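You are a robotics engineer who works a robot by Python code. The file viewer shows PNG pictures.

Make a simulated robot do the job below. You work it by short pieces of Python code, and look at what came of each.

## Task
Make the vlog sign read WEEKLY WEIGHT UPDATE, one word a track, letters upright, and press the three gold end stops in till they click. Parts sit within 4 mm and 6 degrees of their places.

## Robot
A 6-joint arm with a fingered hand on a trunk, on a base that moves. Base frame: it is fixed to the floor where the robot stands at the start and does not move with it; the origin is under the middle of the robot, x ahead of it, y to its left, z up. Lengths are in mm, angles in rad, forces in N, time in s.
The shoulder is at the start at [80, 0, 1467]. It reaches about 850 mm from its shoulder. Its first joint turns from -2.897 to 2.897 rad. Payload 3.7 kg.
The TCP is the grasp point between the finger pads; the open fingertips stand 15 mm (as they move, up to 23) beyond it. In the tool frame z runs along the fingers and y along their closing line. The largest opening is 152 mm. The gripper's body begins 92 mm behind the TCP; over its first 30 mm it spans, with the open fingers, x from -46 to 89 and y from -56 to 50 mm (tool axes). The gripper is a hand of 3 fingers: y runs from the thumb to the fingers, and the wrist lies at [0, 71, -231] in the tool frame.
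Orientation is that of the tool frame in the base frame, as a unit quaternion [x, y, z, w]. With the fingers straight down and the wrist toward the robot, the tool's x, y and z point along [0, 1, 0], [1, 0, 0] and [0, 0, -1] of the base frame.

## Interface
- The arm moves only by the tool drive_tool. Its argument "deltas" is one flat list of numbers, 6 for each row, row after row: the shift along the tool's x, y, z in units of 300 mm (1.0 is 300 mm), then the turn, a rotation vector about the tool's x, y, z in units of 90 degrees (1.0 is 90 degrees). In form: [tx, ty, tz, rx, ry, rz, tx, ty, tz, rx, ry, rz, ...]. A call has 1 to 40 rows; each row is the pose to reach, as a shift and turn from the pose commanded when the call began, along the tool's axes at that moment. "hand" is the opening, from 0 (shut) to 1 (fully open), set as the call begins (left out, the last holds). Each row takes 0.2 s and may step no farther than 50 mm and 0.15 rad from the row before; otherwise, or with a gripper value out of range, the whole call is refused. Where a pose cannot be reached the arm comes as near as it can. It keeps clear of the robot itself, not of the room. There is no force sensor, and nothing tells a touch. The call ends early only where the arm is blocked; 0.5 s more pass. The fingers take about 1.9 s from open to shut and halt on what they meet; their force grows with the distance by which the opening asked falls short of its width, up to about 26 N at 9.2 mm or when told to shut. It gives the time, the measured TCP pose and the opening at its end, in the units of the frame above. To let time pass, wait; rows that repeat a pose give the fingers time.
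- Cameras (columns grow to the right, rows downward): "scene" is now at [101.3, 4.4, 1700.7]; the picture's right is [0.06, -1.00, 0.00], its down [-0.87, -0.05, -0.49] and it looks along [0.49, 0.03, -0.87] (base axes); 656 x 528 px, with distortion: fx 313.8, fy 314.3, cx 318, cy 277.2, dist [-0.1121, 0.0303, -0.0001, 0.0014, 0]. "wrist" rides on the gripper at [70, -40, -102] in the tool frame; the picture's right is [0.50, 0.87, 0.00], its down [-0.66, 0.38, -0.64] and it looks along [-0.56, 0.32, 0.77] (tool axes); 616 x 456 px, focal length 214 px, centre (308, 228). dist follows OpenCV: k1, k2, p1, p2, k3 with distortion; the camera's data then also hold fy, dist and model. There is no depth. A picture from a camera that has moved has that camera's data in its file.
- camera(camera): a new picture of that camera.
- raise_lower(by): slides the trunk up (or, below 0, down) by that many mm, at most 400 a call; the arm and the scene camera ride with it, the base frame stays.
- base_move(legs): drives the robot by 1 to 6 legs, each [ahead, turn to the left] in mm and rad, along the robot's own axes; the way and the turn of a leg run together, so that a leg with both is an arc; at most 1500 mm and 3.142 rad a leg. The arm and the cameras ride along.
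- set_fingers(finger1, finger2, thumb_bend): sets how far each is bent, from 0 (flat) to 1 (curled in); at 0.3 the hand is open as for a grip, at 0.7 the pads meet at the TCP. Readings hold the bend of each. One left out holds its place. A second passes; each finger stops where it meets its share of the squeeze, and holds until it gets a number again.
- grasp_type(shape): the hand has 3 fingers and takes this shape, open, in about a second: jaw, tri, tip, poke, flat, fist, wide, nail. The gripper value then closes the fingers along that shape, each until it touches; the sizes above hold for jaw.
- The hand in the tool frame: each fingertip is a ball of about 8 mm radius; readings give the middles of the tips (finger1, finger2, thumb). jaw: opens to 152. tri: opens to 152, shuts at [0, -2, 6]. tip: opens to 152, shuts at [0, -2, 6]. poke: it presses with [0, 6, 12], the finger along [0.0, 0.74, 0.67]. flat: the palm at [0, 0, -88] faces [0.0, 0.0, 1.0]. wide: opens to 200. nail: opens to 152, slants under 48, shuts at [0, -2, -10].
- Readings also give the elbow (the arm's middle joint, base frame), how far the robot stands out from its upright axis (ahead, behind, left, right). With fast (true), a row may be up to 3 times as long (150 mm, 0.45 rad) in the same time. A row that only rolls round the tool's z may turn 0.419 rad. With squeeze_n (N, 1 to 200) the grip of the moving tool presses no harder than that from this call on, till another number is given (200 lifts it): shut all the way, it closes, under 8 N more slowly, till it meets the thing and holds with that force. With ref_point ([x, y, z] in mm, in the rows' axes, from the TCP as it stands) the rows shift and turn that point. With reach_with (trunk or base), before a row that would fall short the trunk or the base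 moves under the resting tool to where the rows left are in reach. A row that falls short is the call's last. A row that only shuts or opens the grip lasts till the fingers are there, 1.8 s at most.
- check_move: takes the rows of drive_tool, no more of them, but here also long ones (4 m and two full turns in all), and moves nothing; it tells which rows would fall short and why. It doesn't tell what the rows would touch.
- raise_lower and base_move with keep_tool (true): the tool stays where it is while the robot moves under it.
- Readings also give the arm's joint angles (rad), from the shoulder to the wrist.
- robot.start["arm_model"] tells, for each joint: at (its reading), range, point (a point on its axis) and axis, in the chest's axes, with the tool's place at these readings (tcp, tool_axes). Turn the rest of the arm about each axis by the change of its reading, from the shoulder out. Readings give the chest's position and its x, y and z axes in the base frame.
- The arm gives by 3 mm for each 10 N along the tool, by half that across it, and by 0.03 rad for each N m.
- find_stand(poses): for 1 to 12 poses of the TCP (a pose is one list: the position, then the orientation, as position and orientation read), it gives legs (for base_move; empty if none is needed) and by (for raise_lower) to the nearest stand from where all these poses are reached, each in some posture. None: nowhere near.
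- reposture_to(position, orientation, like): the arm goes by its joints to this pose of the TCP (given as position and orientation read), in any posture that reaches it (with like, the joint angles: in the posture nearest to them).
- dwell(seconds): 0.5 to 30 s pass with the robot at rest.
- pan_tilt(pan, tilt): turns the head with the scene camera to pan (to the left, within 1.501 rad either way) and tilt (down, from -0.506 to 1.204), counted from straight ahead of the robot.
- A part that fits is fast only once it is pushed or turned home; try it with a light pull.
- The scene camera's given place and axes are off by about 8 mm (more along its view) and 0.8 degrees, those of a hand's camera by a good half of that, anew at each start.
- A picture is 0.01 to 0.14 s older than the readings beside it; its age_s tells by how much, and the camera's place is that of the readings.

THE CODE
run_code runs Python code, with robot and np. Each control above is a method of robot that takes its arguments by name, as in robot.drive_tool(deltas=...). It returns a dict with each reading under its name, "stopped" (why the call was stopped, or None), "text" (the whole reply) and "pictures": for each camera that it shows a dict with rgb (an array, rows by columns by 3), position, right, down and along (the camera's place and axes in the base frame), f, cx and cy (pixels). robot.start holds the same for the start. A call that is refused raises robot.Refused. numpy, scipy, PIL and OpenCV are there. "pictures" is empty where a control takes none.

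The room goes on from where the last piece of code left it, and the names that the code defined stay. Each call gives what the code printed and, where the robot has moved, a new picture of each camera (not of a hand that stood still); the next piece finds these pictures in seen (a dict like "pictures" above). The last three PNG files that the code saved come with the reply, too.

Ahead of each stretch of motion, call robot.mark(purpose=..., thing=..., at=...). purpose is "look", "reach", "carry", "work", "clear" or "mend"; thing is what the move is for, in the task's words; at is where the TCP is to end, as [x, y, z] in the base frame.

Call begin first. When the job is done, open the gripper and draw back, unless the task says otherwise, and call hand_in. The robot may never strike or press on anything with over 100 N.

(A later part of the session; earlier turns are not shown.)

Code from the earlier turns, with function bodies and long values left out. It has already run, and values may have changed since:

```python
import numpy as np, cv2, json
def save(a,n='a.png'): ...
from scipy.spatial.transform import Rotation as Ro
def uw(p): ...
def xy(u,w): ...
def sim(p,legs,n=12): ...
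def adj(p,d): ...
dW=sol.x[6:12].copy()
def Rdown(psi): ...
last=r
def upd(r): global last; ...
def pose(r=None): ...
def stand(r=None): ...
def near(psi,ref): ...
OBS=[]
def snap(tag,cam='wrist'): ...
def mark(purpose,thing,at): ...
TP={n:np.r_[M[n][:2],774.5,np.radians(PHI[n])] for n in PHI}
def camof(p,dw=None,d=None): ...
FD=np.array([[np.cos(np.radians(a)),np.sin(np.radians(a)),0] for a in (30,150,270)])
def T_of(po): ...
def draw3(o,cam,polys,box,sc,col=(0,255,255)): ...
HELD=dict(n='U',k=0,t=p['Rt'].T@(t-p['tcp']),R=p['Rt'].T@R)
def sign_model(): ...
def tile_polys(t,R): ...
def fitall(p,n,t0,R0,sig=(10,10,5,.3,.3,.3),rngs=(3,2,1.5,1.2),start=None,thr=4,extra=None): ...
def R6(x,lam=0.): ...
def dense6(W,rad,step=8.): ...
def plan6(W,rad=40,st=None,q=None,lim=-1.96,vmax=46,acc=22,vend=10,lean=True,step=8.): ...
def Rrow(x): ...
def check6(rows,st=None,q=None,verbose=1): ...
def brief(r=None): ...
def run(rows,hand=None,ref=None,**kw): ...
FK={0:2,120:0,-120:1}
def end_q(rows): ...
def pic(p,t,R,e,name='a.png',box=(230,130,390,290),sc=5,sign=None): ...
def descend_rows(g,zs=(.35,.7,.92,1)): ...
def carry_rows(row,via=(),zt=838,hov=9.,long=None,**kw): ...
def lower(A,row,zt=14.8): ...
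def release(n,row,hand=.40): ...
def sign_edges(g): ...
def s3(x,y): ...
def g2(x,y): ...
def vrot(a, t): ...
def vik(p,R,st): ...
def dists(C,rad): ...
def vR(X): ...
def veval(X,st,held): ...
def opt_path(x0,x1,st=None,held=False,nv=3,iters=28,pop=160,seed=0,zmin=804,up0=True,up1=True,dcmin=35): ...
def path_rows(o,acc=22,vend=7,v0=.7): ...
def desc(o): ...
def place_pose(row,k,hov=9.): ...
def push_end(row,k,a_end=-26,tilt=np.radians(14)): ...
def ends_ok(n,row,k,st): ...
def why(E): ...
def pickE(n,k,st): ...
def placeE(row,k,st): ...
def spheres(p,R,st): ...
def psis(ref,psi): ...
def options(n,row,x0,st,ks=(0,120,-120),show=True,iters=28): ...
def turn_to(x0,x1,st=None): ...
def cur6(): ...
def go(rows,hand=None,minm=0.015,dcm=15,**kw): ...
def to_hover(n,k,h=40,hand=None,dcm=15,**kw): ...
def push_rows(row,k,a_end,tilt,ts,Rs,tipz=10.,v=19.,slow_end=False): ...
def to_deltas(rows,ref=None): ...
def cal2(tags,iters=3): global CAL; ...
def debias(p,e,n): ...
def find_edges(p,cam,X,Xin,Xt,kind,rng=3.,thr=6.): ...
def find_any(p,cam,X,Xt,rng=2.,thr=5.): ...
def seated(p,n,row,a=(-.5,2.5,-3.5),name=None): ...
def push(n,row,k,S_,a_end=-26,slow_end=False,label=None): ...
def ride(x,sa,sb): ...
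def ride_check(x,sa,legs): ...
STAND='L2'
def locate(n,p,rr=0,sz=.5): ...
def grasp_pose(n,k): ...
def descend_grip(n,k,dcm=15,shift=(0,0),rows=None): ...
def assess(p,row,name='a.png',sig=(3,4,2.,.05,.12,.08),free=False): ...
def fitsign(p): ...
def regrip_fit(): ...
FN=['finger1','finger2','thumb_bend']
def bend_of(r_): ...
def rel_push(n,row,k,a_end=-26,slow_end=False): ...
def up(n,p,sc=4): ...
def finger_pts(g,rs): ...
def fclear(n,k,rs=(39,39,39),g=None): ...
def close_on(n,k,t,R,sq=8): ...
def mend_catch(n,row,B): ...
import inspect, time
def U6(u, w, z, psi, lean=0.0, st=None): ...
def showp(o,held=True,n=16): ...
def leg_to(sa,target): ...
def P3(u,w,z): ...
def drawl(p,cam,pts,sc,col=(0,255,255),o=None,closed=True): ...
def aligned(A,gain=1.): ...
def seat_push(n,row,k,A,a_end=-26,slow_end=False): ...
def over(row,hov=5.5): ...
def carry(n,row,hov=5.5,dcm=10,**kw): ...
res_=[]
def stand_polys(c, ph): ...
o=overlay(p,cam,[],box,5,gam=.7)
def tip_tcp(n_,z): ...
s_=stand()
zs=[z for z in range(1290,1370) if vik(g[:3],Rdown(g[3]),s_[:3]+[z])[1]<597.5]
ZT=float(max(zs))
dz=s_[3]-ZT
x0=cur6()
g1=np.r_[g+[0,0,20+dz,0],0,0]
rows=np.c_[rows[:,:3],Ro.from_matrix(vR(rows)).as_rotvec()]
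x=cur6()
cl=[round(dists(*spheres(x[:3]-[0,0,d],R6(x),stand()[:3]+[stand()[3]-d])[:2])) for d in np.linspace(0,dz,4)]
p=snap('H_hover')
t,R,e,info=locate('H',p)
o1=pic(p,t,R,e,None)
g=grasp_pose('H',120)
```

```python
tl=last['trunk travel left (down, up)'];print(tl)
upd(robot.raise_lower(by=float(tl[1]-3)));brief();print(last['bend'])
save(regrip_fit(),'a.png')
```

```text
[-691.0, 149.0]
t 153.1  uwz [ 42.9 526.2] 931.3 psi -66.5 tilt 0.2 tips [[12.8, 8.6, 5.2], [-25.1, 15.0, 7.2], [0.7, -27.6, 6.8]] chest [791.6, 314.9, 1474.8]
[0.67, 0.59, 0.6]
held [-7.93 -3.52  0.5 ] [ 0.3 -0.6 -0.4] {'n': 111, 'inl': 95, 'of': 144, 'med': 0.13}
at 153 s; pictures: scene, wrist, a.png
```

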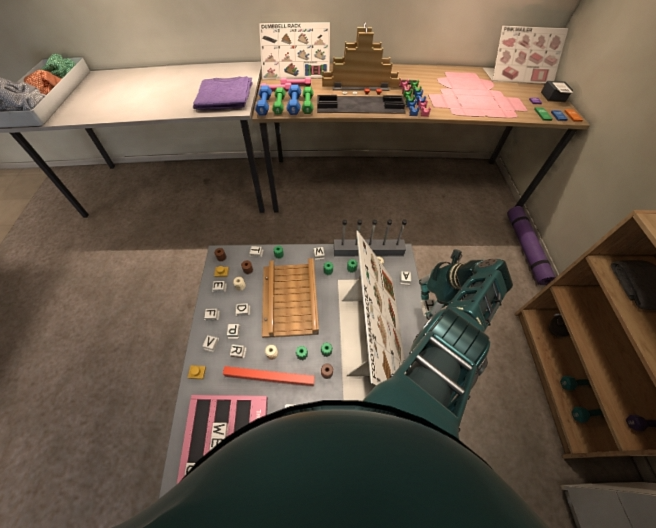

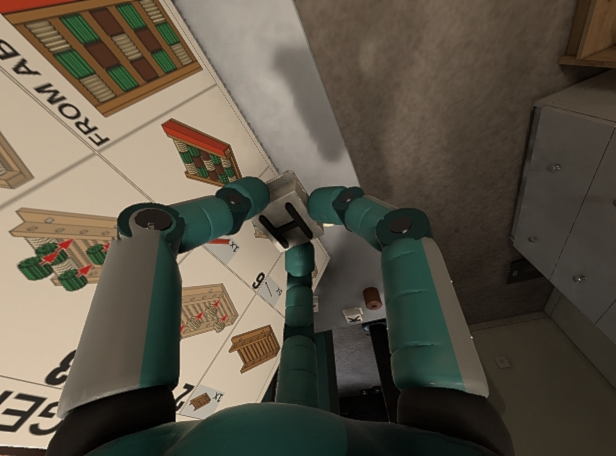

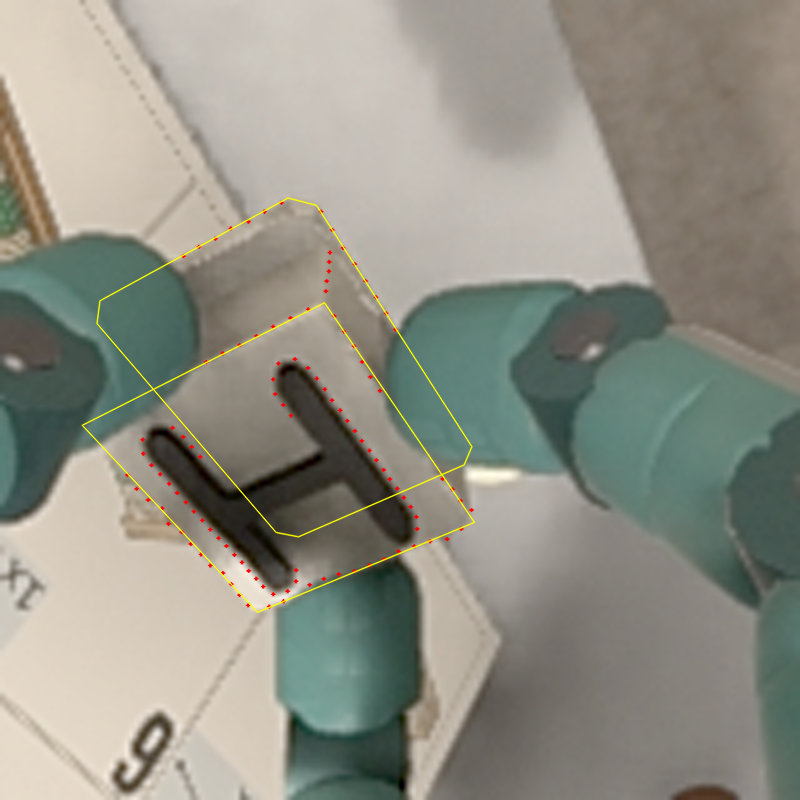

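```python
st=stand();x0=cur6();x1=np.r_[turn_to(x0,over(2)),0,0];print(np.degrees([x0[3],x1[3]]))
prev=o['Cp'][1:5].copy() if isinstance(o,dict) else min(res_,key=lambda o:o['cost'])['Cp'][1:5].copy()
res_=[opt_path(x0,x1,st,held=True,nv=4,iters=60,init=prev,tmax=.6,up0=False,dcmin=48,seed=s,sds=.6) for s in (0,1)]
for o in res_: print('cost %.0f'%o['cost'],desc(o))
o=min(res_,key=lambda o:o['cost']);showp(o,n=12)
assert o['pen']<12 and o['dc']>44 and o['mq']>.025
mark("carry","letter H",x1[:3]-[0,0,11]);go(path_rows(o,vend=6),dcm=35)
p=snap('H_over');A=assess(p,2,name='b.png')
```

```text
[-66.45874798 200.25326473]
cost 76 T 38 pen 8.5 card 48 col 86 mq 0.03 D 600 tilt 34
cost 76 T 38 pen 8.7 card 48 col 86 mq 0.03 D 600 tilt 34
[ 43. 526.] 931 psi -66 tilt 0 [ 0.65  0.78  0.55  0.73 -1.25  1.58] D 600 dc 94 col 204 elz 1258 r 512
[154. 535.] 1050 psi -43 tilt 12 [ 0.56  0.59  1.31  0.95 -1.84  1.76] D 523 dc 57 col 193 elz 1210 r 477
[266. 521.] 1095 psi -24 tilt 21 [ 0.43  0.43  1.71  1.16 -1.97  1.79] D 453 dc 49 col 182 elz 1179 r 414
[375. 481.] 1082 psi -6 tilt 27 [ 0.24  0.2   1.98  1.18 -1.97  1.63] D 396 dc 100 col 159 elz 1148 r 338
[475. 413.] 1037 psi 20 tilt 30 [-0.04 -0.01  2.09  1.06 -1.98  1.29] D 371 dc 144 col 131 elz 1133 r 277
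[562. 321.] 971 psi 53 tilt 30 [-0.44 -0.16  2.03  0.84 -1.91  0.88] D 384 dc 168 col 95 elz 1132 r 240
[617. 232.] 916 psi 90 tilt 31 [-0.86 -0.2   1.89  0.61 -1.82  0.51] D 415 dc 194 col 92 elz 1133 r 231
[639. 150.] 873 psi 129 tilt 34 [-1.23 -0.21  1.77  0.38 -1.71  0.16] D 441 dc 197 col 102 elz 1134 r 225
[645.  97.] 846 psi 160 tilt 30 [-1.56 -0.15  1.66  0.13 -1.7  -0.  ] D 463 dc 190 col 107 elz 1132 r 242
[637.  78.] 835 psi 183 tilt 16 [-1.75 -0.01  1.49 -0.09 -1.9  -0.16] D 493 dc 212 col 95 elz 1133 r 290
[629.  72.] 822 psi 196 tilt 4 [-1.83  0.13  1.25 -0.21 -1.98 -0.32] D 532 dc 247 col 92 elz 1141 r 328
[626.  71.] 800 psi 200 tilt 0 [-1.85  0.2   1.04 -0.24 -1.9  -0.36] D 559 dc 269 col 86 elz 1148 r 340
rows 39 D 595 mq 0.03 dq 0.21 card 48 | t 161.3  uwz [623.5  67.1] 799.7 psi -159.8 tilt 0.2 tips [[12.8, 8.6, 5.2], [-25.1, 15.0, 7.2], [0.7, -27.6, 6.8]] chest [791.9, 314.9, 1474.8]
   miss [-1.9  3.8 -0.2] [ 0.13  0.19 -0.05]
  sign shift [-1.1  -0.37 -0.74] [-0.06  0.1   0.06] 187 0.06 | in tool [-8.22 -4.03  2.85] {'n': 93, 'inl': 77, 'of': 144, 'med': 0.15}
  tile bottom rel window (a,b,z) [6.03 4.17 3.68] rot [ 1.2 -0.1  0.2]
at 161 s; pictures: scene, wrist, b.png
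```

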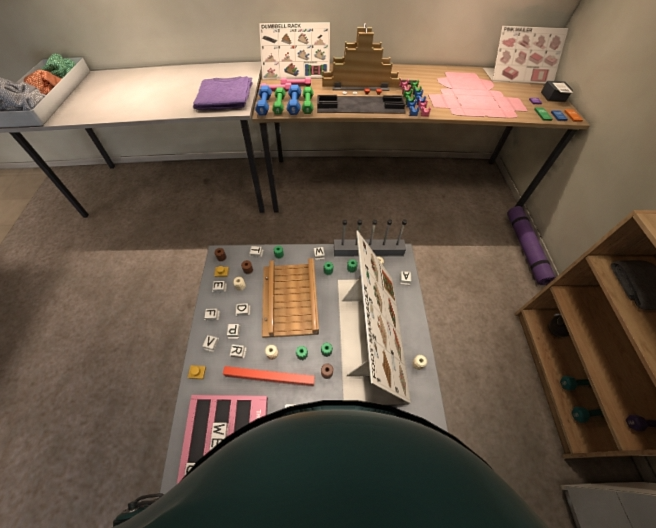

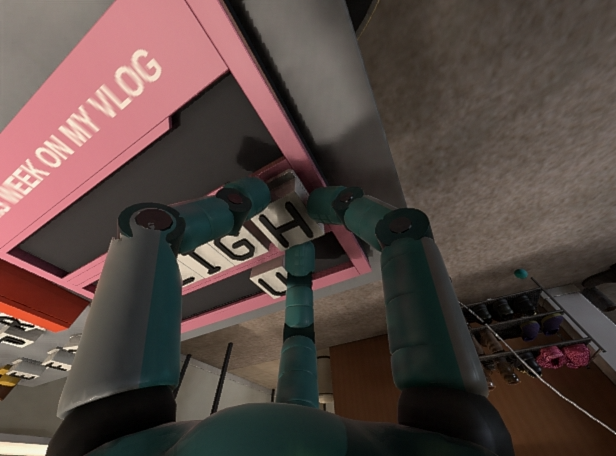

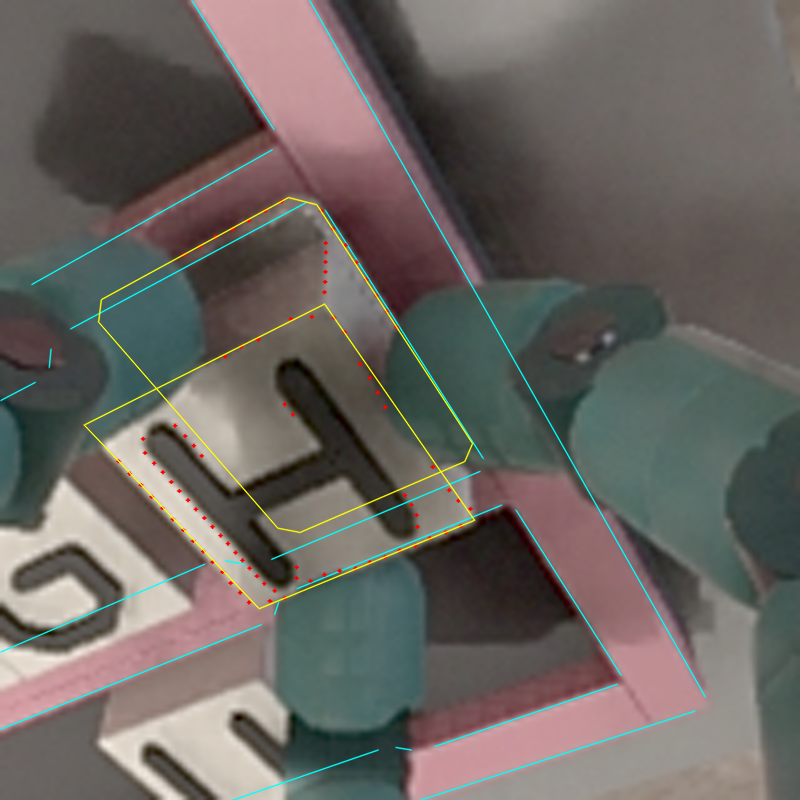

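```python
M=np.array([ob['Rt'].T@(ob['position']-ob['tcp']) for ob in OBS]);print(np.round(M.mean(0),2),np.round(M.std(0),2));print(np.round(M[-8:]-M.mean(0),2))
Rm=[ob['Rt'].T@np.c_[ob['right'],ob['down'],ob['along']] for ob in OBS];Rmean=Ro.from_matrix(Rm).mean();print(np.round(np.degrees((Rmean.inv()*Ro.from_matrix(Rm)).as_rotvec().std(0)),3))
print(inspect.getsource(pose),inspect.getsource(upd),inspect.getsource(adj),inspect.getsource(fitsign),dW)
print(pose()[0],OBS[-1]['tcp'],seen['wrist']['position'],OBS[-1]['position'])
```

```text
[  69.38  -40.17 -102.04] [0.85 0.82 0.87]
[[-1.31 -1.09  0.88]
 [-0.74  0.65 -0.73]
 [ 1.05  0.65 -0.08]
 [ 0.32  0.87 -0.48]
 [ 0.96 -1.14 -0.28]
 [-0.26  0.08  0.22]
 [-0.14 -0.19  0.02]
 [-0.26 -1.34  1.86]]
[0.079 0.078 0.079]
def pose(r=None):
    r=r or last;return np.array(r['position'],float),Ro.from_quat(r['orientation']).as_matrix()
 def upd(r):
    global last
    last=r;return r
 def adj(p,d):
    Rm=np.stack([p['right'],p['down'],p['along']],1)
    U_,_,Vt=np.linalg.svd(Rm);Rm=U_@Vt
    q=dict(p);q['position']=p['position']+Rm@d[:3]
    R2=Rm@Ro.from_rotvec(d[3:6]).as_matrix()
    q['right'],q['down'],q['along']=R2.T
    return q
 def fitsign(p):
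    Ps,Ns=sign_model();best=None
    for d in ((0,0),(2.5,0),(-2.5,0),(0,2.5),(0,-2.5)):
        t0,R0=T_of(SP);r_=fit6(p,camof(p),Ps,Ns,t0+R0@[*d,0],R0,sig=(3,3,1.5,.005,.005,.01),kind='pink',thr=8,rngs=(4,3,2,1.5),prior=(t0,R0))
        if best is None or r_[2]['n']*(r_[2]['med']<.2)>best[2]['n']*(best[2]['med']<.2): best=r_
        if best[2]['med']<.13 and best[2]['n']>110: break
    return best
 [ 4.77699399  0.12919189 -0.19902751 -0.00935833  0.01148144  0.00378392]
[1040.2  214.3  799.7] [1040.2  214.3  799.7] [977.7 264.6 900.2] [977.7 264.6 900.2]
at 161 s; pictures: none, as the robot has not moved
```

```python
MM=M.mean(0);RM=Rmean.as_matrix()
def snap(tag,cam='wrist'):
    r=robot.camera(camera=cam);p=dict(r['pictures'][cam]);p['tag']=tag
    src=r if 'position' in r else last
    p['tcp'],p['Rt']=pose(src);p['tips']=np.array(src['fingertips']);p['q']=src['joint angles'];p['stand']=STAND
    if cam=='wrist':
        p['raw']=p['position'];p['position']=p['tcp']+p['Rt']@MM;p['right'],p['down'],p['along']=(p['Rt']@RM).T;OBS.append(p)
    return p
HELD['t']=np.array([-7.9,-3.4,.7])
A=assess(snap('H_over'),2,name=None)
Pp=seat_push('H',2,120,A)
```

```text
sign shift [-0.66 -0.95  1.03] [ 0.05  0.18 -0.17] 186 0.06 | in tool [-8.07 -3.29  1.08] {'n': 94, 'inl': 75, 'of': 144, 'med': 0.15}
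  tile bottom rel window (a,b,z) [6.03 4.12 3.67] rot [ 0.8 -0.   0.3]
rows 1 D 561 mq 0.11 dq 0.02 card 270 | t 162.0  uwz [627.2  70.1] 798.1 psi -159.8 tilt 0.3 tips [[12.8, 8.6, 5.2], [-25.1, 15.0, 7.2], [0.7, -27.6, 6.8]] chest [792.7, 314.2, 1475.3]
   miss [ 0.8  0.3 -0.7] [ 0.19 -0.13 -0.  ]
  sign shift [ 0.34 -1.38  0.16] [ 0.01 -0.02 -0.05] 198 0.08 | in tool [-8.05 -3.24  1.05] {'n': 94, 'inl': 78, 'of': 144, 'med': 0.14}
  tile bottom rel window (a,b,z) [2.15 0.82 2.93] rot [0.9 0.1 0.2]
rows 3 D 568 mq 0.12 dq 0.04 card 271 | t 162.9  uwz [626.8  70.6] 789.3 psi -159.7 tilt 0.3 tips [[12.8, 8.6, 5.2], [-25.1, 15.0, 7.2], [0.7, -27.6, 6.8]] chest [792.4, 314.4, 1475.3]
   miss [-0.6 -0.3 -0.3] [-0.   -0.    0.07]
  sign shift [ 0.  -0.8 -0.6] [ 0.04 -0.03 -0.01] 187 0.06 | in tool [-8.   -3.26  0.93] {'n': 86, 'inl': 71, 'of': 144, 'med': 0.14}
  tile bottom rel window (a,b,z) [ 2.08  0.74 -4.99] rot [ 1.1 -0.   0.2]
  expected depth -5.6
t 164.5  uwz [626.8  70.6] 789.4 psi -159.7 tilt 0.3 tips [[32.7, 18.3, 5.9], [-34.0, 18.8, 7.6], [-0.3, -38.3, 6.4]] chest [792.4, 314.3, 1475.3]
  seat H top [-0.3   0.4  11.34] rot [-0.   0.3  0.7] {'n': 120, 'inl': 107, 'of': 144, 'med': 0.11}
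push yaw 0 rows 6 D 581 mq 0.11 dq 0.12 card 279 | t 166.2  uwz [629.3 134. ] 799.8 psi -160.6 tilt 14.1 tips [[34.7, 19.2, 5.7], [-33.6, 20.0, 6.0], [-0.3, -38.3, 6.4]] chest [792.2, 314.2, 1475.3]
   miss [0.  0.  1.1] [-0.08  0.07 -0.09]
  pushed H [-42.27   0.23  11.23] [-0.4  0.3  0.1] {'n': 105, 'inl': 94, 'of': 144, 'med': 0.15}
at 166 s; pictures: scene, wrist, b.png, c.png
```

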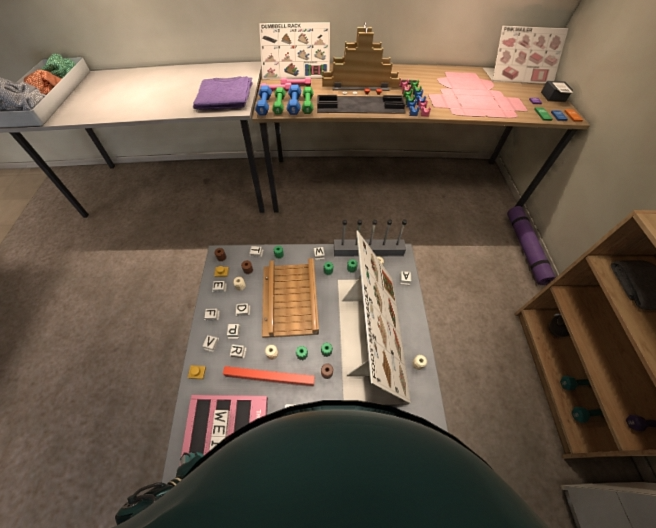

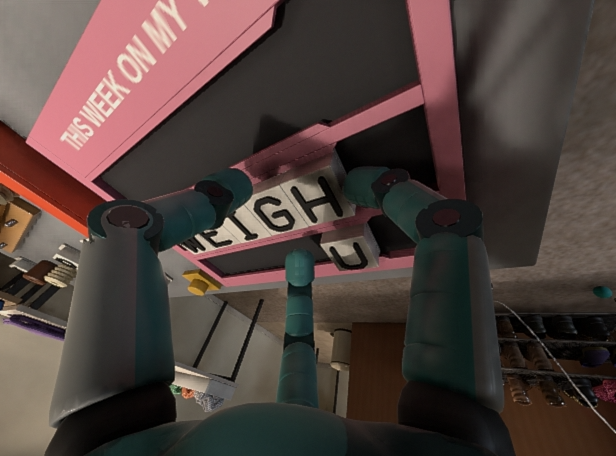

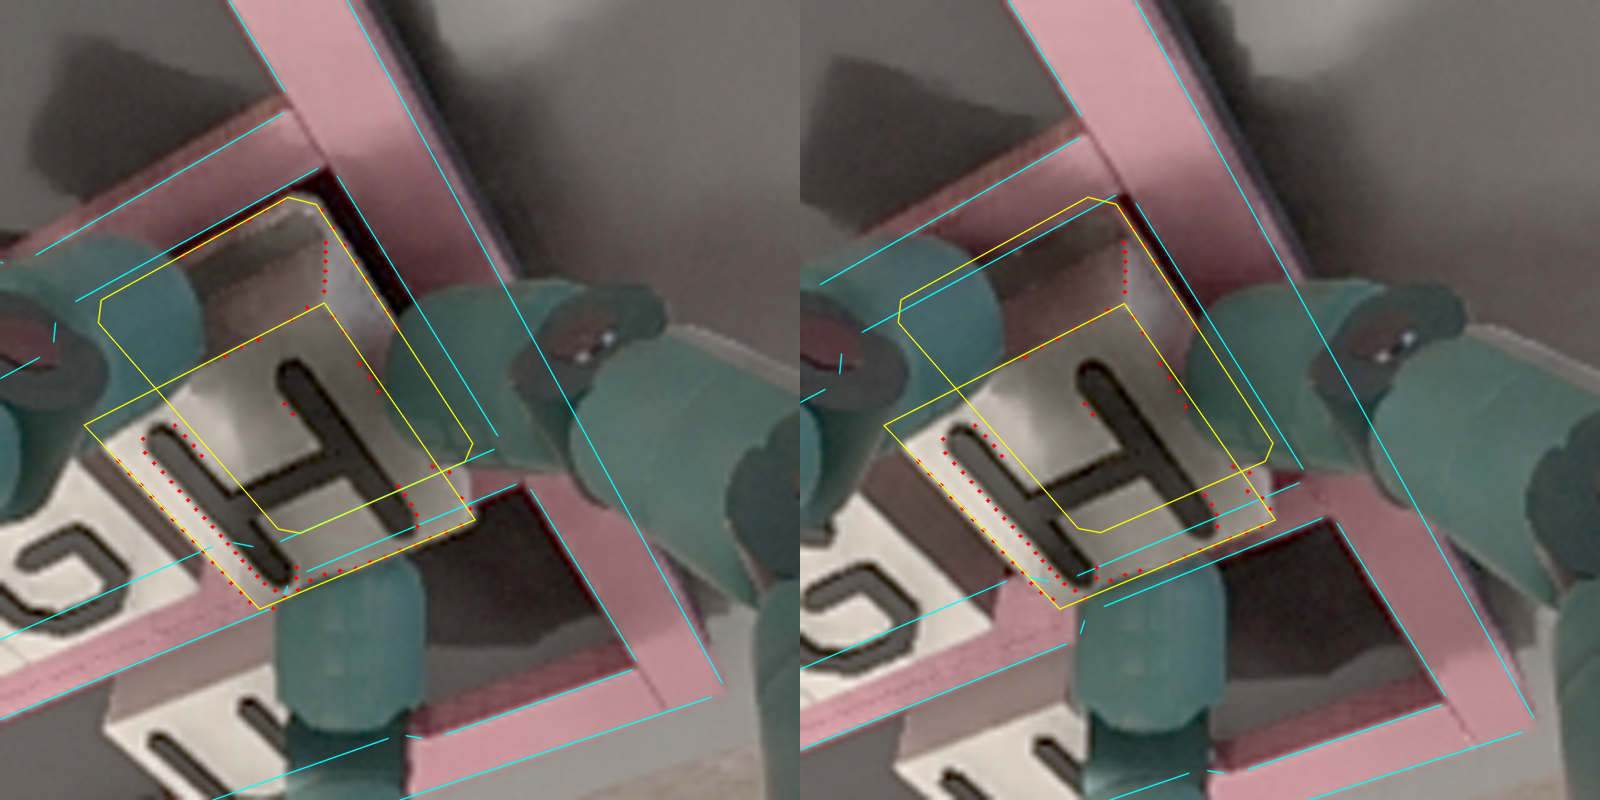

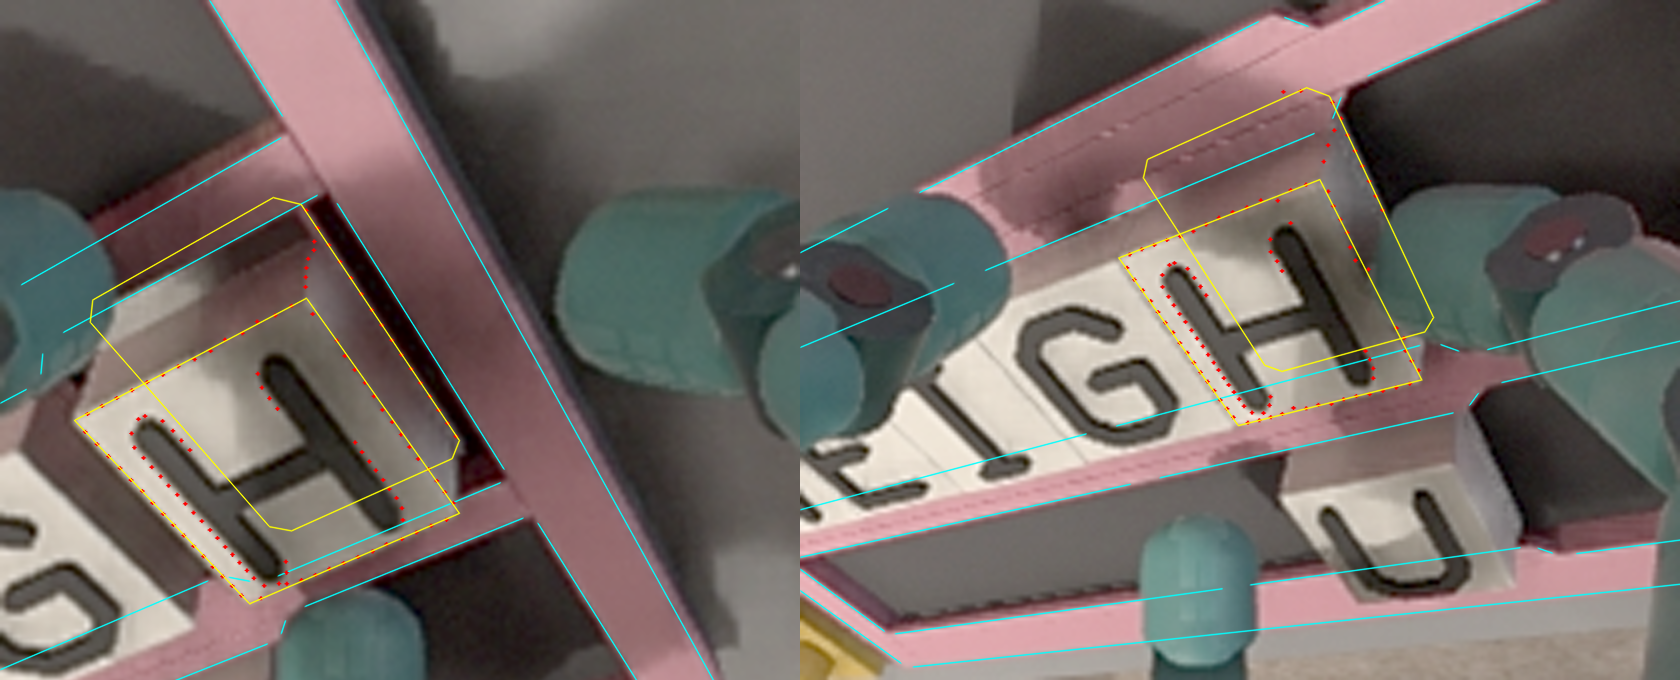

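```python
s_=stand();DOFF=8.
for z in (1290,1305,1320,1335,1350):
    st=s_[:3]+[z]
    for n,k in (('P',0),('P',-120),('D',-120)):
        Ep,El=pickE(n,k,st),placeE(3,k,st)
        print(z,n,k,why(Ep),why(El),'D %.0f mq %.2f dc %.0f| mq %.2f col %.0f'%(Ep['D'].max(),Ep['mq'].min(),Ep['dc'].min(),El['mq'].min(),El['col'].min()),np.round(Ep['q'][0],2),np.round(El['q'][0],2),fclear(n,k) if z==1290 else '')
for back in (250,300,350,400,450):
  for turn in (0,.3,.6):
    sb=[*sim(s_[:3],[[-back,turn]],20)[-1],1310.];El=placeE(3,-120,sb)
    print(back,turn,np.round(uw(sb)),why(El),'D',El['D'].round(),np.round(El['q'][:,5],2),El['mq'].min().round(2))
```

```text
1290 P 0 # j D 561 mq 0.55 dc 86| mq -0.04 col 117 [-0.57  0.59  1.03  0.65 -1.34  1.93] [-1.53  0.14  1.85  0.77 -1.98  1.75] [(np.float64(9.4), 'D'), (np.float64(4.6), 'R'), (np.float64(12.2), 'V')]
1290 P -120 # # D 563 mq 0.53 dc 69| mq 0.41 col 83 [-0.82  0.6   1.01 -0.66 -1.36 -1.89] [-1.89 -0.02  2.05 -0.45 -1.49 -2.49] [(np.float64(4.6), 'R'), (np.float64(12.2), 'V'), (np.float64(9.4), 'D')]
1290 D -120 # # D 582 mq 0.72 dc 41| mq 0.41 col 83 [-0.49  0.7   0.82  0.55 -1.06  2.19] [-1.89 -0.02  2.05 -0.45 -1.49 -2.49] [(np.float64(29.4), 'frame'), (np.float64(2.4), 'P'), (np.float64(35.4), 'F')]
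1305 P 0 # j D 569 mq 0.59 dc 86| mq 0.01 col 117 [-0.57  0.6   0.96  0.66 -1.29  1.89] [-1.53  0.13  1.81  0.75 -1.94  1.71] 
1305 P -120 # # D 571 mq 0.57 dc 69| mq 0.44 col 83 [-0.82  0.61  0.93 -0.67 -1.31 -1.85] [-1.89 -0.03  2.01 -0.45 -1.43 -2.47] 
1305 D -120 # # D 589 mq 0.75 dc 41| mq 0.44 col 83 [-0.49  0.72  0.73  0.58 -0.99  2.14] [-1.89 -0.03  2.01 -0.45 -1.43 -2.47] 
1320 P 0 # # D 577 mq 0.64 dc 86| mq 0.06 col 117 [-0.57  0.61  0.88  0.67 -1.24  1.85] [-1.53  0.12  1.76  0.74 -1.9   1.67] 
1320 P -120 # # D 579 mq 0.62 dc 69| mq 0.48 col 83 [-0.82  0.62  0.85 -0.68 -1.26 -1.8 ] [-1.89 -0.04  1.96 -0.45 -1.38 -2.44] 
1320 D -120 # # D 597 mq 0.79 dc 41| mq 0.48 col 83 [-0.49  0.75  0.6   0.61 -0.92  2.08] [-1.89 -0.04  1.96 -0.45 -1.38 -2.44] 
1335 P 0 # # D 585 mq 0.69 dc 86| mq 0.11 col 117 [-0.57  0.63  0.78  0.69 -1.18  1.8 ] [-1.53  0.12  1.71  0.73 -1.86  1.63] 
1335 P -120 # # D 588 mq 0.67 dc 69| mq 0.51 col 83 [-0.82  0.65  0.75 -0.7  -1.2  -1.75] [-1.89 -0.05  1.91 -0.46 -1.33 -2.42] 
1335 D -120 R # D 605 mq 0.83 dc 41| mq 0.51 col 83 [-0.49  0.82  0.4   0.68 -0.81  1.97] [-1.89 -0.05  1.91 -0.46 -1.33 -2.42] 
1350 P 0 # # D 594 mq 0.74 dc 86| mq 0.16 col 117 [-0.57  0.66  0.66  0.71 -1.11  1.73] [-1.53  0.11  1.66  0.72 -1.82  1.6 ] 
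1350 P -120 # # D 596 mq 0.72 dc 69| mq 0.55 col 83 [-0.82  0.68  0.62 -0.72 -1.13 -1.68] [-1.89 -0.06  1.86 -0.47 -1.28 -2.39] 
1350 D -120 R # D 614 mq 0.89 dc 41| mq 0.55 col 83 [-0.49  0.86  0.25  0.76 -0.73  1.87] [-1.89 -0.06  1.86 -0.47 -1.28 -2.39] 
250 0 [ 387. -234.] j D [416. 425. 433.] [3.01 3.   2.91] -0.01
250 0.3 [ 349. -234.] j D [424. 434. 441.] [3.03 3.03 2.93] -0.03
250 0.6 [ 313. -227.] j D [433. 442. 450.] [3.05 3.05 2.96] -0.05
300 0 [ 392. -283.] # D [438. 447. 455.] [2.88 2.87 2.77] 0.12
300 0.3 [ 347. -284.] # D [450. 459. 467.] [2.92 2.91 2.82] 0.08
300 0.6 [ 303. -275.] # D [463. 471. 479.] [2.96 2.95 2.86] 0.05
350 0 [ 397. -333.] # D [464. 473. 481.] [2.77 2.76 2.65] 0.23
350 0.3 [ 345. -333.] # D [480. 488. 497.] [2.82 2.81 2.71] 0.18
350 0.6 [ 294. -323.] # D [495. 503. 511.] [2.87 2.86 2.77] 0.13
400 0 [ 402. -383.] # D [494. 502. 511.] [2.67 2.65 2.54] 0.33
400 0.3 [ 342. -383.] # D [513. 521. 530.] [2.73 2.71 2.61] 0.28
400 0.6 [ 284. -371.] # D [530. 538. 546.] [2.79 2.77 2.68] 0.22
450 0 [ 407. -433.] # D [527. 535. 544.] [2.57 2.55 2.42] 0.43
450 0.3 [ 340. -433.] # D [548. 555. 565.] [2.63 2.61 2.49] 0.37
450 0.6 [ 274. -420.] # D [567. 574. 583.] [2.69 2.67 2.57] 0.31
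at 166 s; pictures: none, as the robot has not moved
```

```python
def trunk_z(): return 1479.3-last['trunk travel left (down, up)'][1]
def reach_trunk(n,k,ZT,h=32,hand=None,dcm=15,label=None,**kw):
    dz=trunk_z()-ZT;g=grasp_pose(n,k);x0=cur6();g1=turn_to(x0,g+[0,0,h+dz,0]);o=opt_path(x0,g1,up1=False,**kw);print(desc(o),'turn',round(np.degrees(g1[3]-x0[3])));assert o['pen']<8
    x=np.r_[g1,0,0];s_=stand();cl=[round(dists(*spheres(x[:3]-[0,0,d],R6(x),s_[:3]+[s_[3]-d])[:2])) for d in np.linspace(0,dz,5)];print(cl);assert min(cl)>dcm
    mark("reach",label or "letter "+n[0],g);go(path_rows(o),hand,dcm=dcm)
    upd(robot.raise_lower(by=-float(dz)));brief();assert not last['stopped'];return snap(n+'_hover')
def look(n,p,rr=4,nb=()):
    t,R,e,info=locate(n,p,rr=rr);o1=pic(p,t,R,e,None)
    for m in nb:
        t2,R2,e2,i2=locate(m,p,rr=rr);draw3(o1,camof(p),tile_polys(t2,R2)[:1],(230,130,390,290),5,(0,255,0))
    save(np.hstack([o1,cv2.resize(up(n,p),(800,800))]),'a.png');return info
print(trunk_z())
p=reach_trunk('P',0,1322,hand=.38)
TPb={k_:v.copy() for k_,v in TP.items()}
look('P',p,4,('R','D','V'));print(fclear('P',0,(37,37,37)))
```

```text
1476.3
T 29 pen 0.1 card 162 col 85 mq 0.06 D 573 tilt 25 turn -208
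[182, 151, 123, 102, 93]
rows 32 D 569 mq 0.06 dq 0.19 card 162 | t 172.8  uwz [641.8 522.8] 961.2 psi -8.0 tilt 0.3 tips [[32.4, 19.0, 6.4], [-32.5, 18.3, 6.5], [-0.4, -37.3, 5.8]] chest [792.2, 314.3, 1475.3]
   miss [ 0.9 -1.3  1.9] [-0.1  -0.24  0.05]
t 175.3  uwz [643.2 521.2] 806.1 psi -7.9 tilt 0.2 tips [[32.4, 19.0, 6.4], [-32.5, 18.3, 6.5], [-0.4, -37.3, 5.8]] chest [793.0, 314.8, 1323.2]
   P uw [630.  521.9] yaw -10.5 z 772.0 moved [-2.6  0.7] -2.5 60 89 0.2
   R uw [608.2 452.3] yaw 71.0 z 771.8 moved [-3.2  3. ] -6.0 33 63 0.34
   D uw [609.2 597.1] yaw 84.7 z 771.8 moved [-3.2  0.8] -2.3 64 72 0.11
   V uw [696.3 485.3] yaw 155.1 z 772.5 moved [-3.5 -3.3] -1.9 17 18 0.09
[(np.float64(12.0), 'D'), (np.float64(6.2), 'R'), (np.float64(11.0), 'V')]
at 175 s; pictures: scene, wrist, a.png
```

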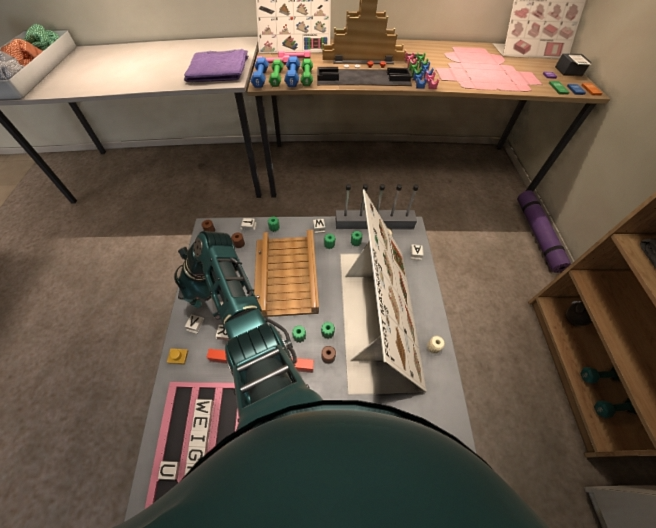

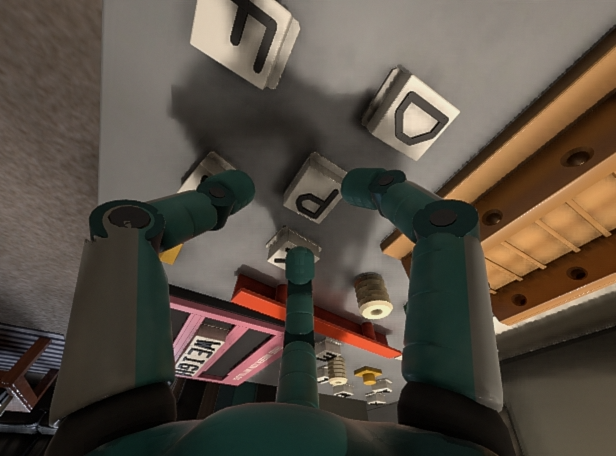

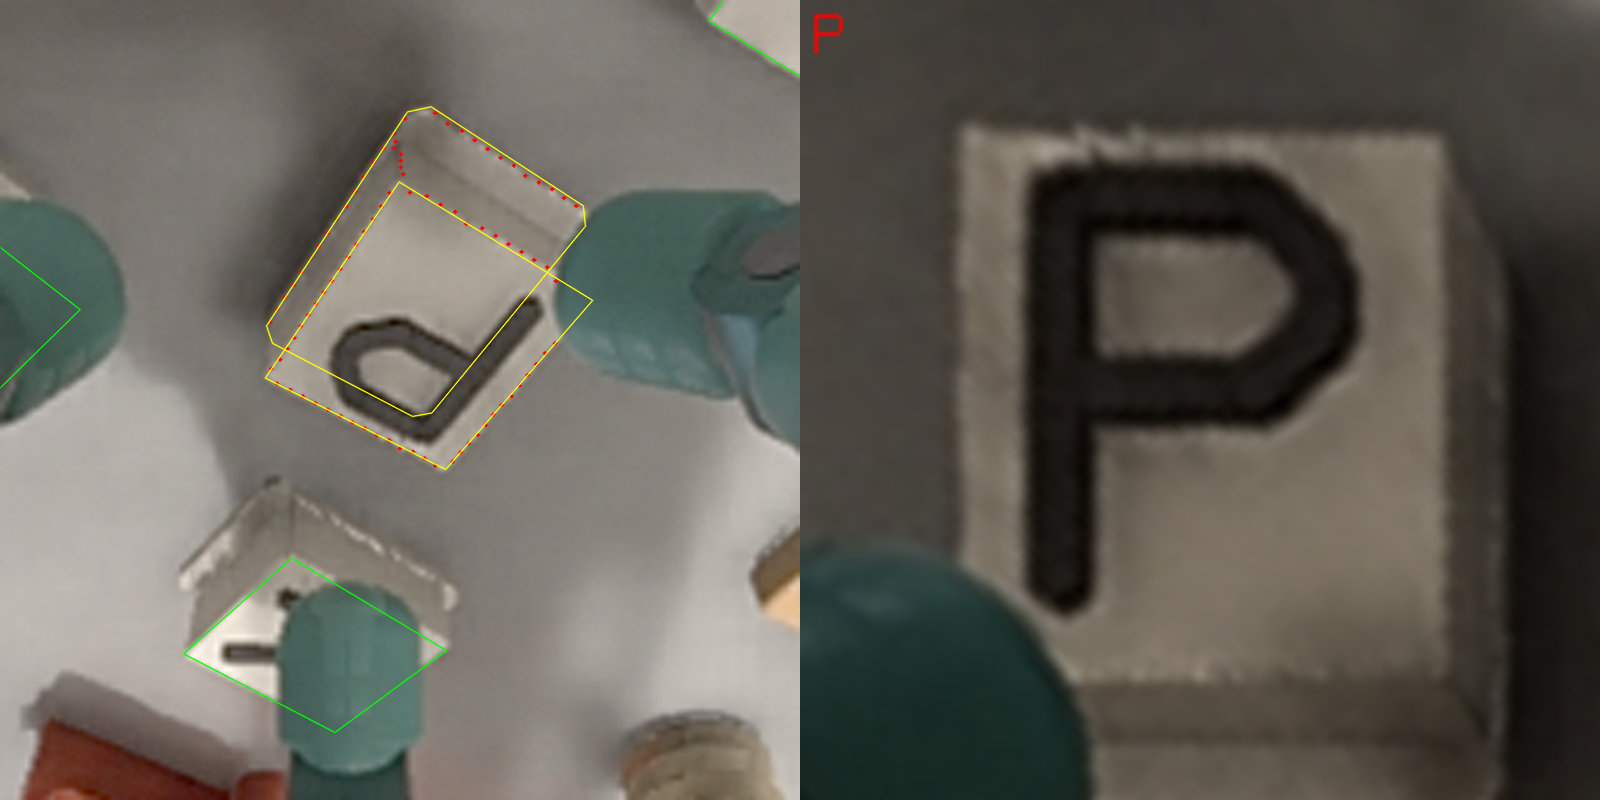

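```python
def close_on(n,k,t,R,sq=8):
    p=OBS[-1];tt=p['Rt'].T@(t-p['tcp']);d=-(tt@FD[FK[k]]);rc=np.clip(16.85-d+8-1.8,13,20)
    upd(robot.drive_tool(deltas=[0.]*6,hand=float((rc-8)/76),squeeze_n=sq));brief()
    upd(robot.set_fingers(**{FN[FK[k]]:bend_of(rc-.5)}));brief()
    p=snap(n+'_grip');out=[fitall(p,n,t,R,sig=(4,4,1,.05,.05,.1),rngs=(4,3,2,1.5,1.2),start=(t+R@[da,0,0],R)) for da in (0,-2.5,2.5)]
    t2,R2,info,e=max(out,key=lambda o:o[2]['inl'])
    HELD.update(n=n,k=k,t=p['Rt'].T@(t2-p['tcp']),R=p['Rt'].T@R2);rr=np.hypot(*np.array(last['fingertips'])[:,:2].T);ah=-(HELD['t']@FD[FK[k]])
    print('held',np.round(HELD['t'],2),'ahead %.1f'%ah,'moved',np.round(R.T@(t2-t),1),np.round(np.degrees(Ro.from_matrix(R.T@R2).as_rotvec()),1),info,'r',np.round(rr,1),'rc',round(rc,1))
    lead=np.delete(rr,FK[k]);HELD['ok']=bool(lead.mean()<30 and lead.mean()>26.5 and ah>5 and rr[FK[k]]+ah<25.8 and info['inl']>.4*info['of'])
    return pic(p,t2,R2,e,None)
grip=close_on
descend_grip('P',0);assert HELD['ok']
A=carry('P',3)
```

```text
rows 4 D 576 mq 0.70 dq 0.05 card 81 | t 176.6  uwz [637.4 522.2] 771.7 psi -10.4 tilt 0.3 tips [[32.4, 19.0, 6.4], [-32.5, 18.3, 6.5], [-0.4, -37.3, 5.8]] chest [793.0, 314.6, 1323.1]
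   miss [-0.6 -0.2 -1.3] [-0.06  0.25  0.1 ]
   P uw [630.6 522.9] yaw -10.3 z 771.7 moved [ 0.3 -1.1] 0.2 72 90 0.2
   in hand: ahead 6.9 side 0.7 z 0.1 letter 67
t 177.9  uwz [637.6 522.1] 771.9 psi -10.3 tilt 0.3 tips [[23.6, 14.3, 6.2], [-25.9, 15.2, 5.7], [-0.2, -19.3, 3.6]] chest [792.9, 314.7, 1323.1]
t 178.9  uwz [637.9 522.3] 772.1 psi -10.4 tilt 0.3 tips [[23.6, 14.3, 6.2], [-25.9, 15.2, 5.7], [-0.4, -18.2, 7.2]] chest [793.0, 314.6, 1323.1]
held [-1.41  6.55  0.  ] ahead 6.5 moved [0.7 2.1 0.4] [ 0.6  1.4 -0.1] {'n': 129, 'inl': 117, 'of': 161, 'med': 0.09} r [27.6 30.  18.2] rc 16.2
T 13 pen 0.0 card 81 col 117 mq 0.07 D 576 tilt 1
rows 15 D 568 mq 0.07 dq 0.19 card 87 | t 182.3  uwz [686.5  72.6] 801.0 psi 79.2 tilt 0.1 tips [[23.6, 14.3, 6.2], [-25.9, 15.2, 5.7], [-0.4, -18.2, 7.2]] chest [793.1, 314.6, 1323.1]
   miss [-1.3  0.1  1.6] [ 0.11 -0.01 -0.15]
  sign shift [ 0.37 -0.55  0.31] [0.1  0.15 0.  ] 186 0.13 | in tool [-1.57  6.43  0.28] {'n': 101, 'inl': 86, 'of': 161, 'med': 0.12}
  tile bottom rel window (a,b,z) [1.03 1.21 6.59] rot [-0.6  1.5  0.7]
at 182 s; pictures: scene, wrist, a.png, b.png
```

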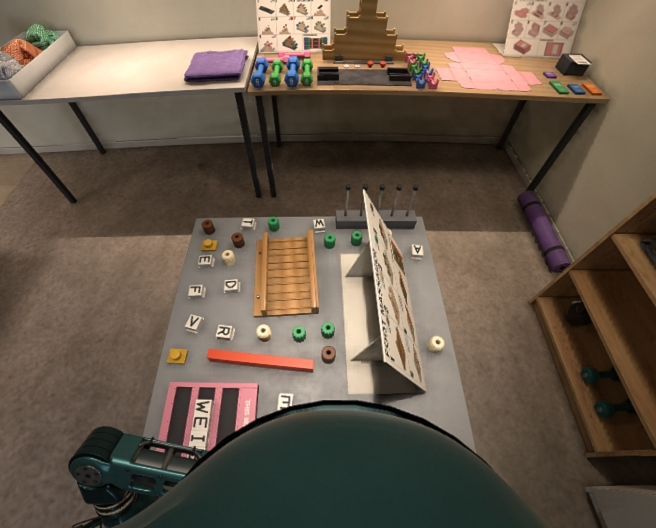

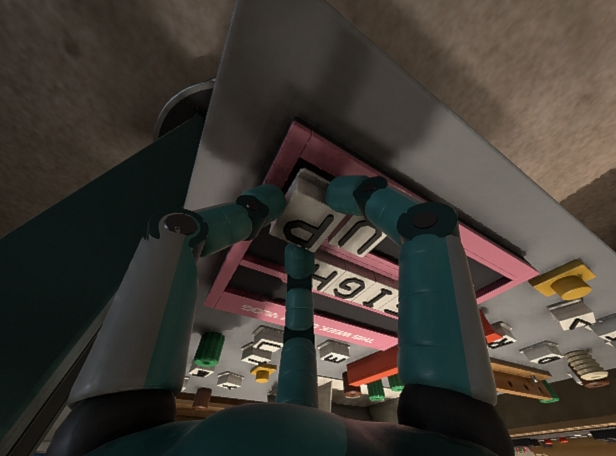

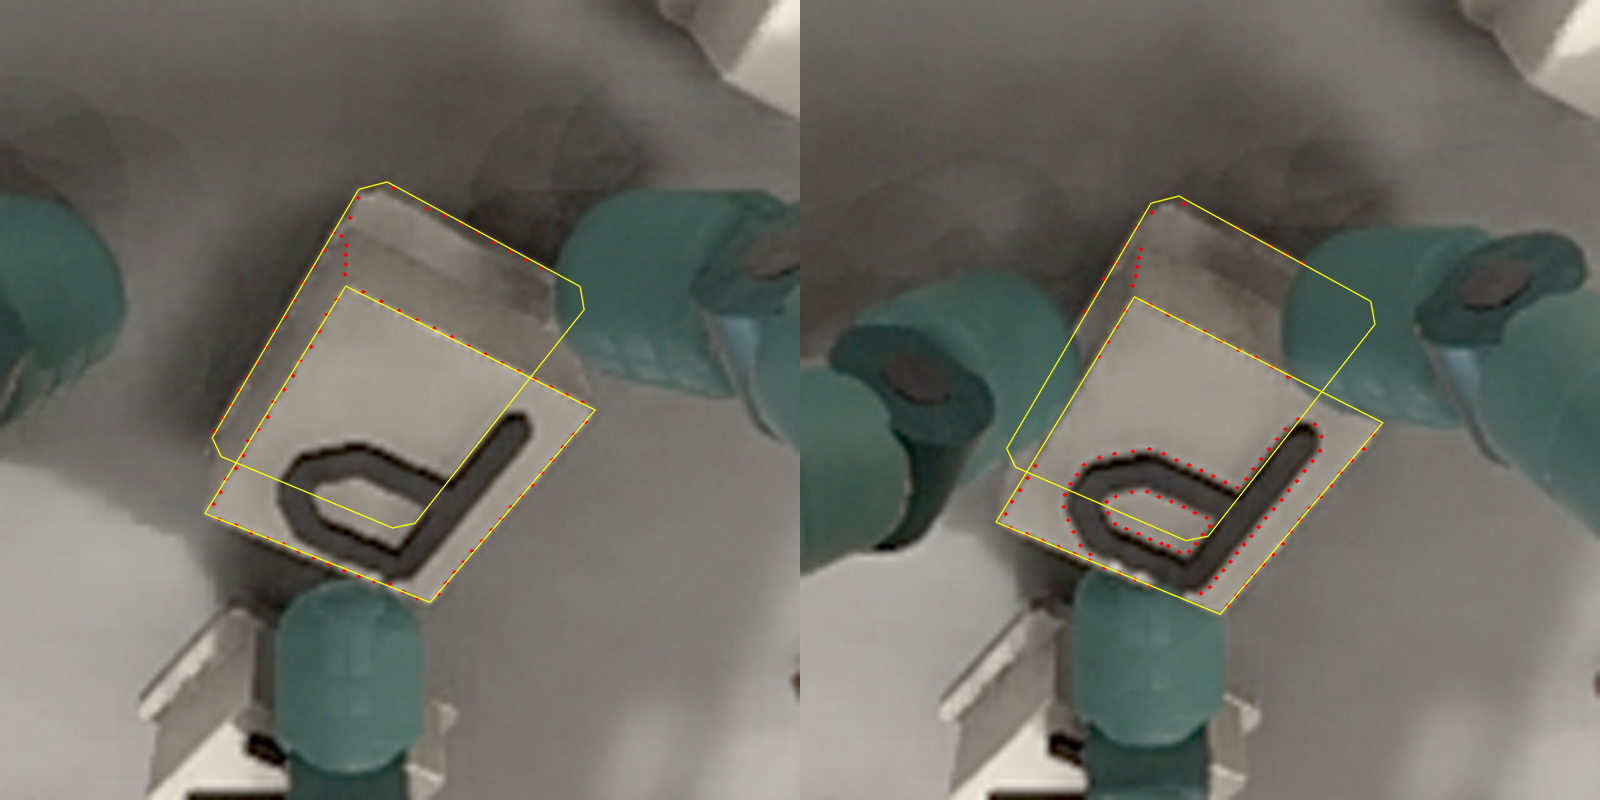

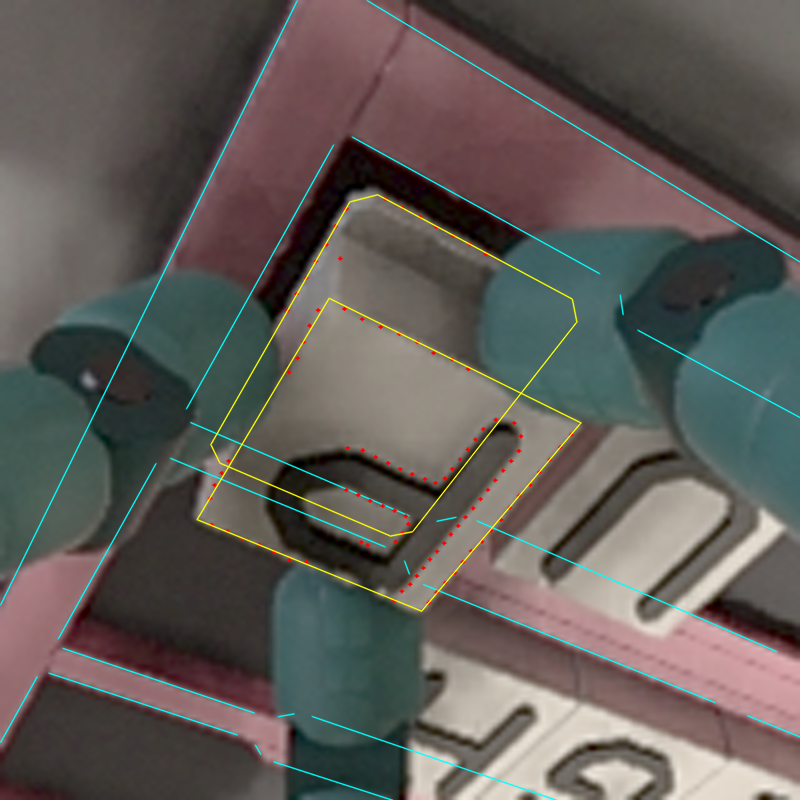

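```python
Pp=seat_push('P',3,0,A)
```

```text
rows 1 D 448 mq 0.14 dq 0.02 card 203 | t 182.8  uwz [688.1  71.3] 796.5 psi 78.6 tilt 0.3 tips [[23.6, 14.3, 6.2], [-25.9, 15.2, 5.7], [-0.4, -18.2, 7.2]] chest [793.1, 314.6, 1323.1]
   miss [ 0.1  0.5 -0.7] [ 0.1  -0.12  0.15]
  sign shift [ 0.49  0.27 -0.04] [-0.03  0.11  0.02] 188 0.13 | in tool [-1.58  6.4   0.27] {'n': 109, 'inl': 91, 'of': 161, 'med': 0.14}
  tile bottom rel window (a,b,z) [ 2.25 -1.29  2.31] rot [-1.   1.6  0.3]
rows 3 D 453 mq 0.14 dq 0.02 card 202 | t 183.8  uwz [687.9  71.2] 789.4 psi 78.6 tilt 0.3 tips [[23.6, 14.3, 6.2], [-25.9, 15.2, 5.7], [-0.4, -18.2, 7.2]] chest [793.0, 314.6, 1323.1]
   miss [0.3 0.2 0. ] [-0.  0.  0.]
  sign shift [ 0.29 -0.51  0.88] [-0.07  0.01 -0.11] 197 0.1 | in tool [-1.43  6.39  0.19] {'n': 107, 'inl': 88, 'of': 161, 'med': 0.12}
  tile bottom rel window (a,b,z) [ 2.78 -0.44 -5.68] rot [-1.   1.3  0.4]
  expected depth -4.8
t 185.5  uwz [688.1  71.2] 789.7 psi 78.6 tilt 0.3 tips [[33.5, 18.8, 7.1], [-34.7, 19.4, 6.1], [-0.3, -39.6, 5.7]] chest [793.0, 314.6, 1323.1]
  seat P top [ 0.57 -0.24 10.68] rot [ 0.3 -0.7  0.2] {'n': 140, 'inl': 127, 'of': 161, 'med': 0.11}
push yaw 0 rows 6 D 442 mq 0.07 dq 0.13 card 203 | t 186.9  uwz [687.4 136.5] 801.3 psi 78.8 tilt 14.2 tips [[33.5, 18.8, 7.1], [-33.8, 19.6, 6.1], [-0.3, -39.6, 5.7]] chest [793.0, 314.4, 1323.1]
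   miss [ 1.3 -1.1  0.6] [-0.18 -0.04  0.16]
  pushed P [-44.7   -0.08  10.19] [ 1.3 -2.  -1.4] {'n': 120, 'inl': 102, 'of': 161, 'med': 0.17}
at 187 s; pictures: scene, wrist, b.png, c.png
```

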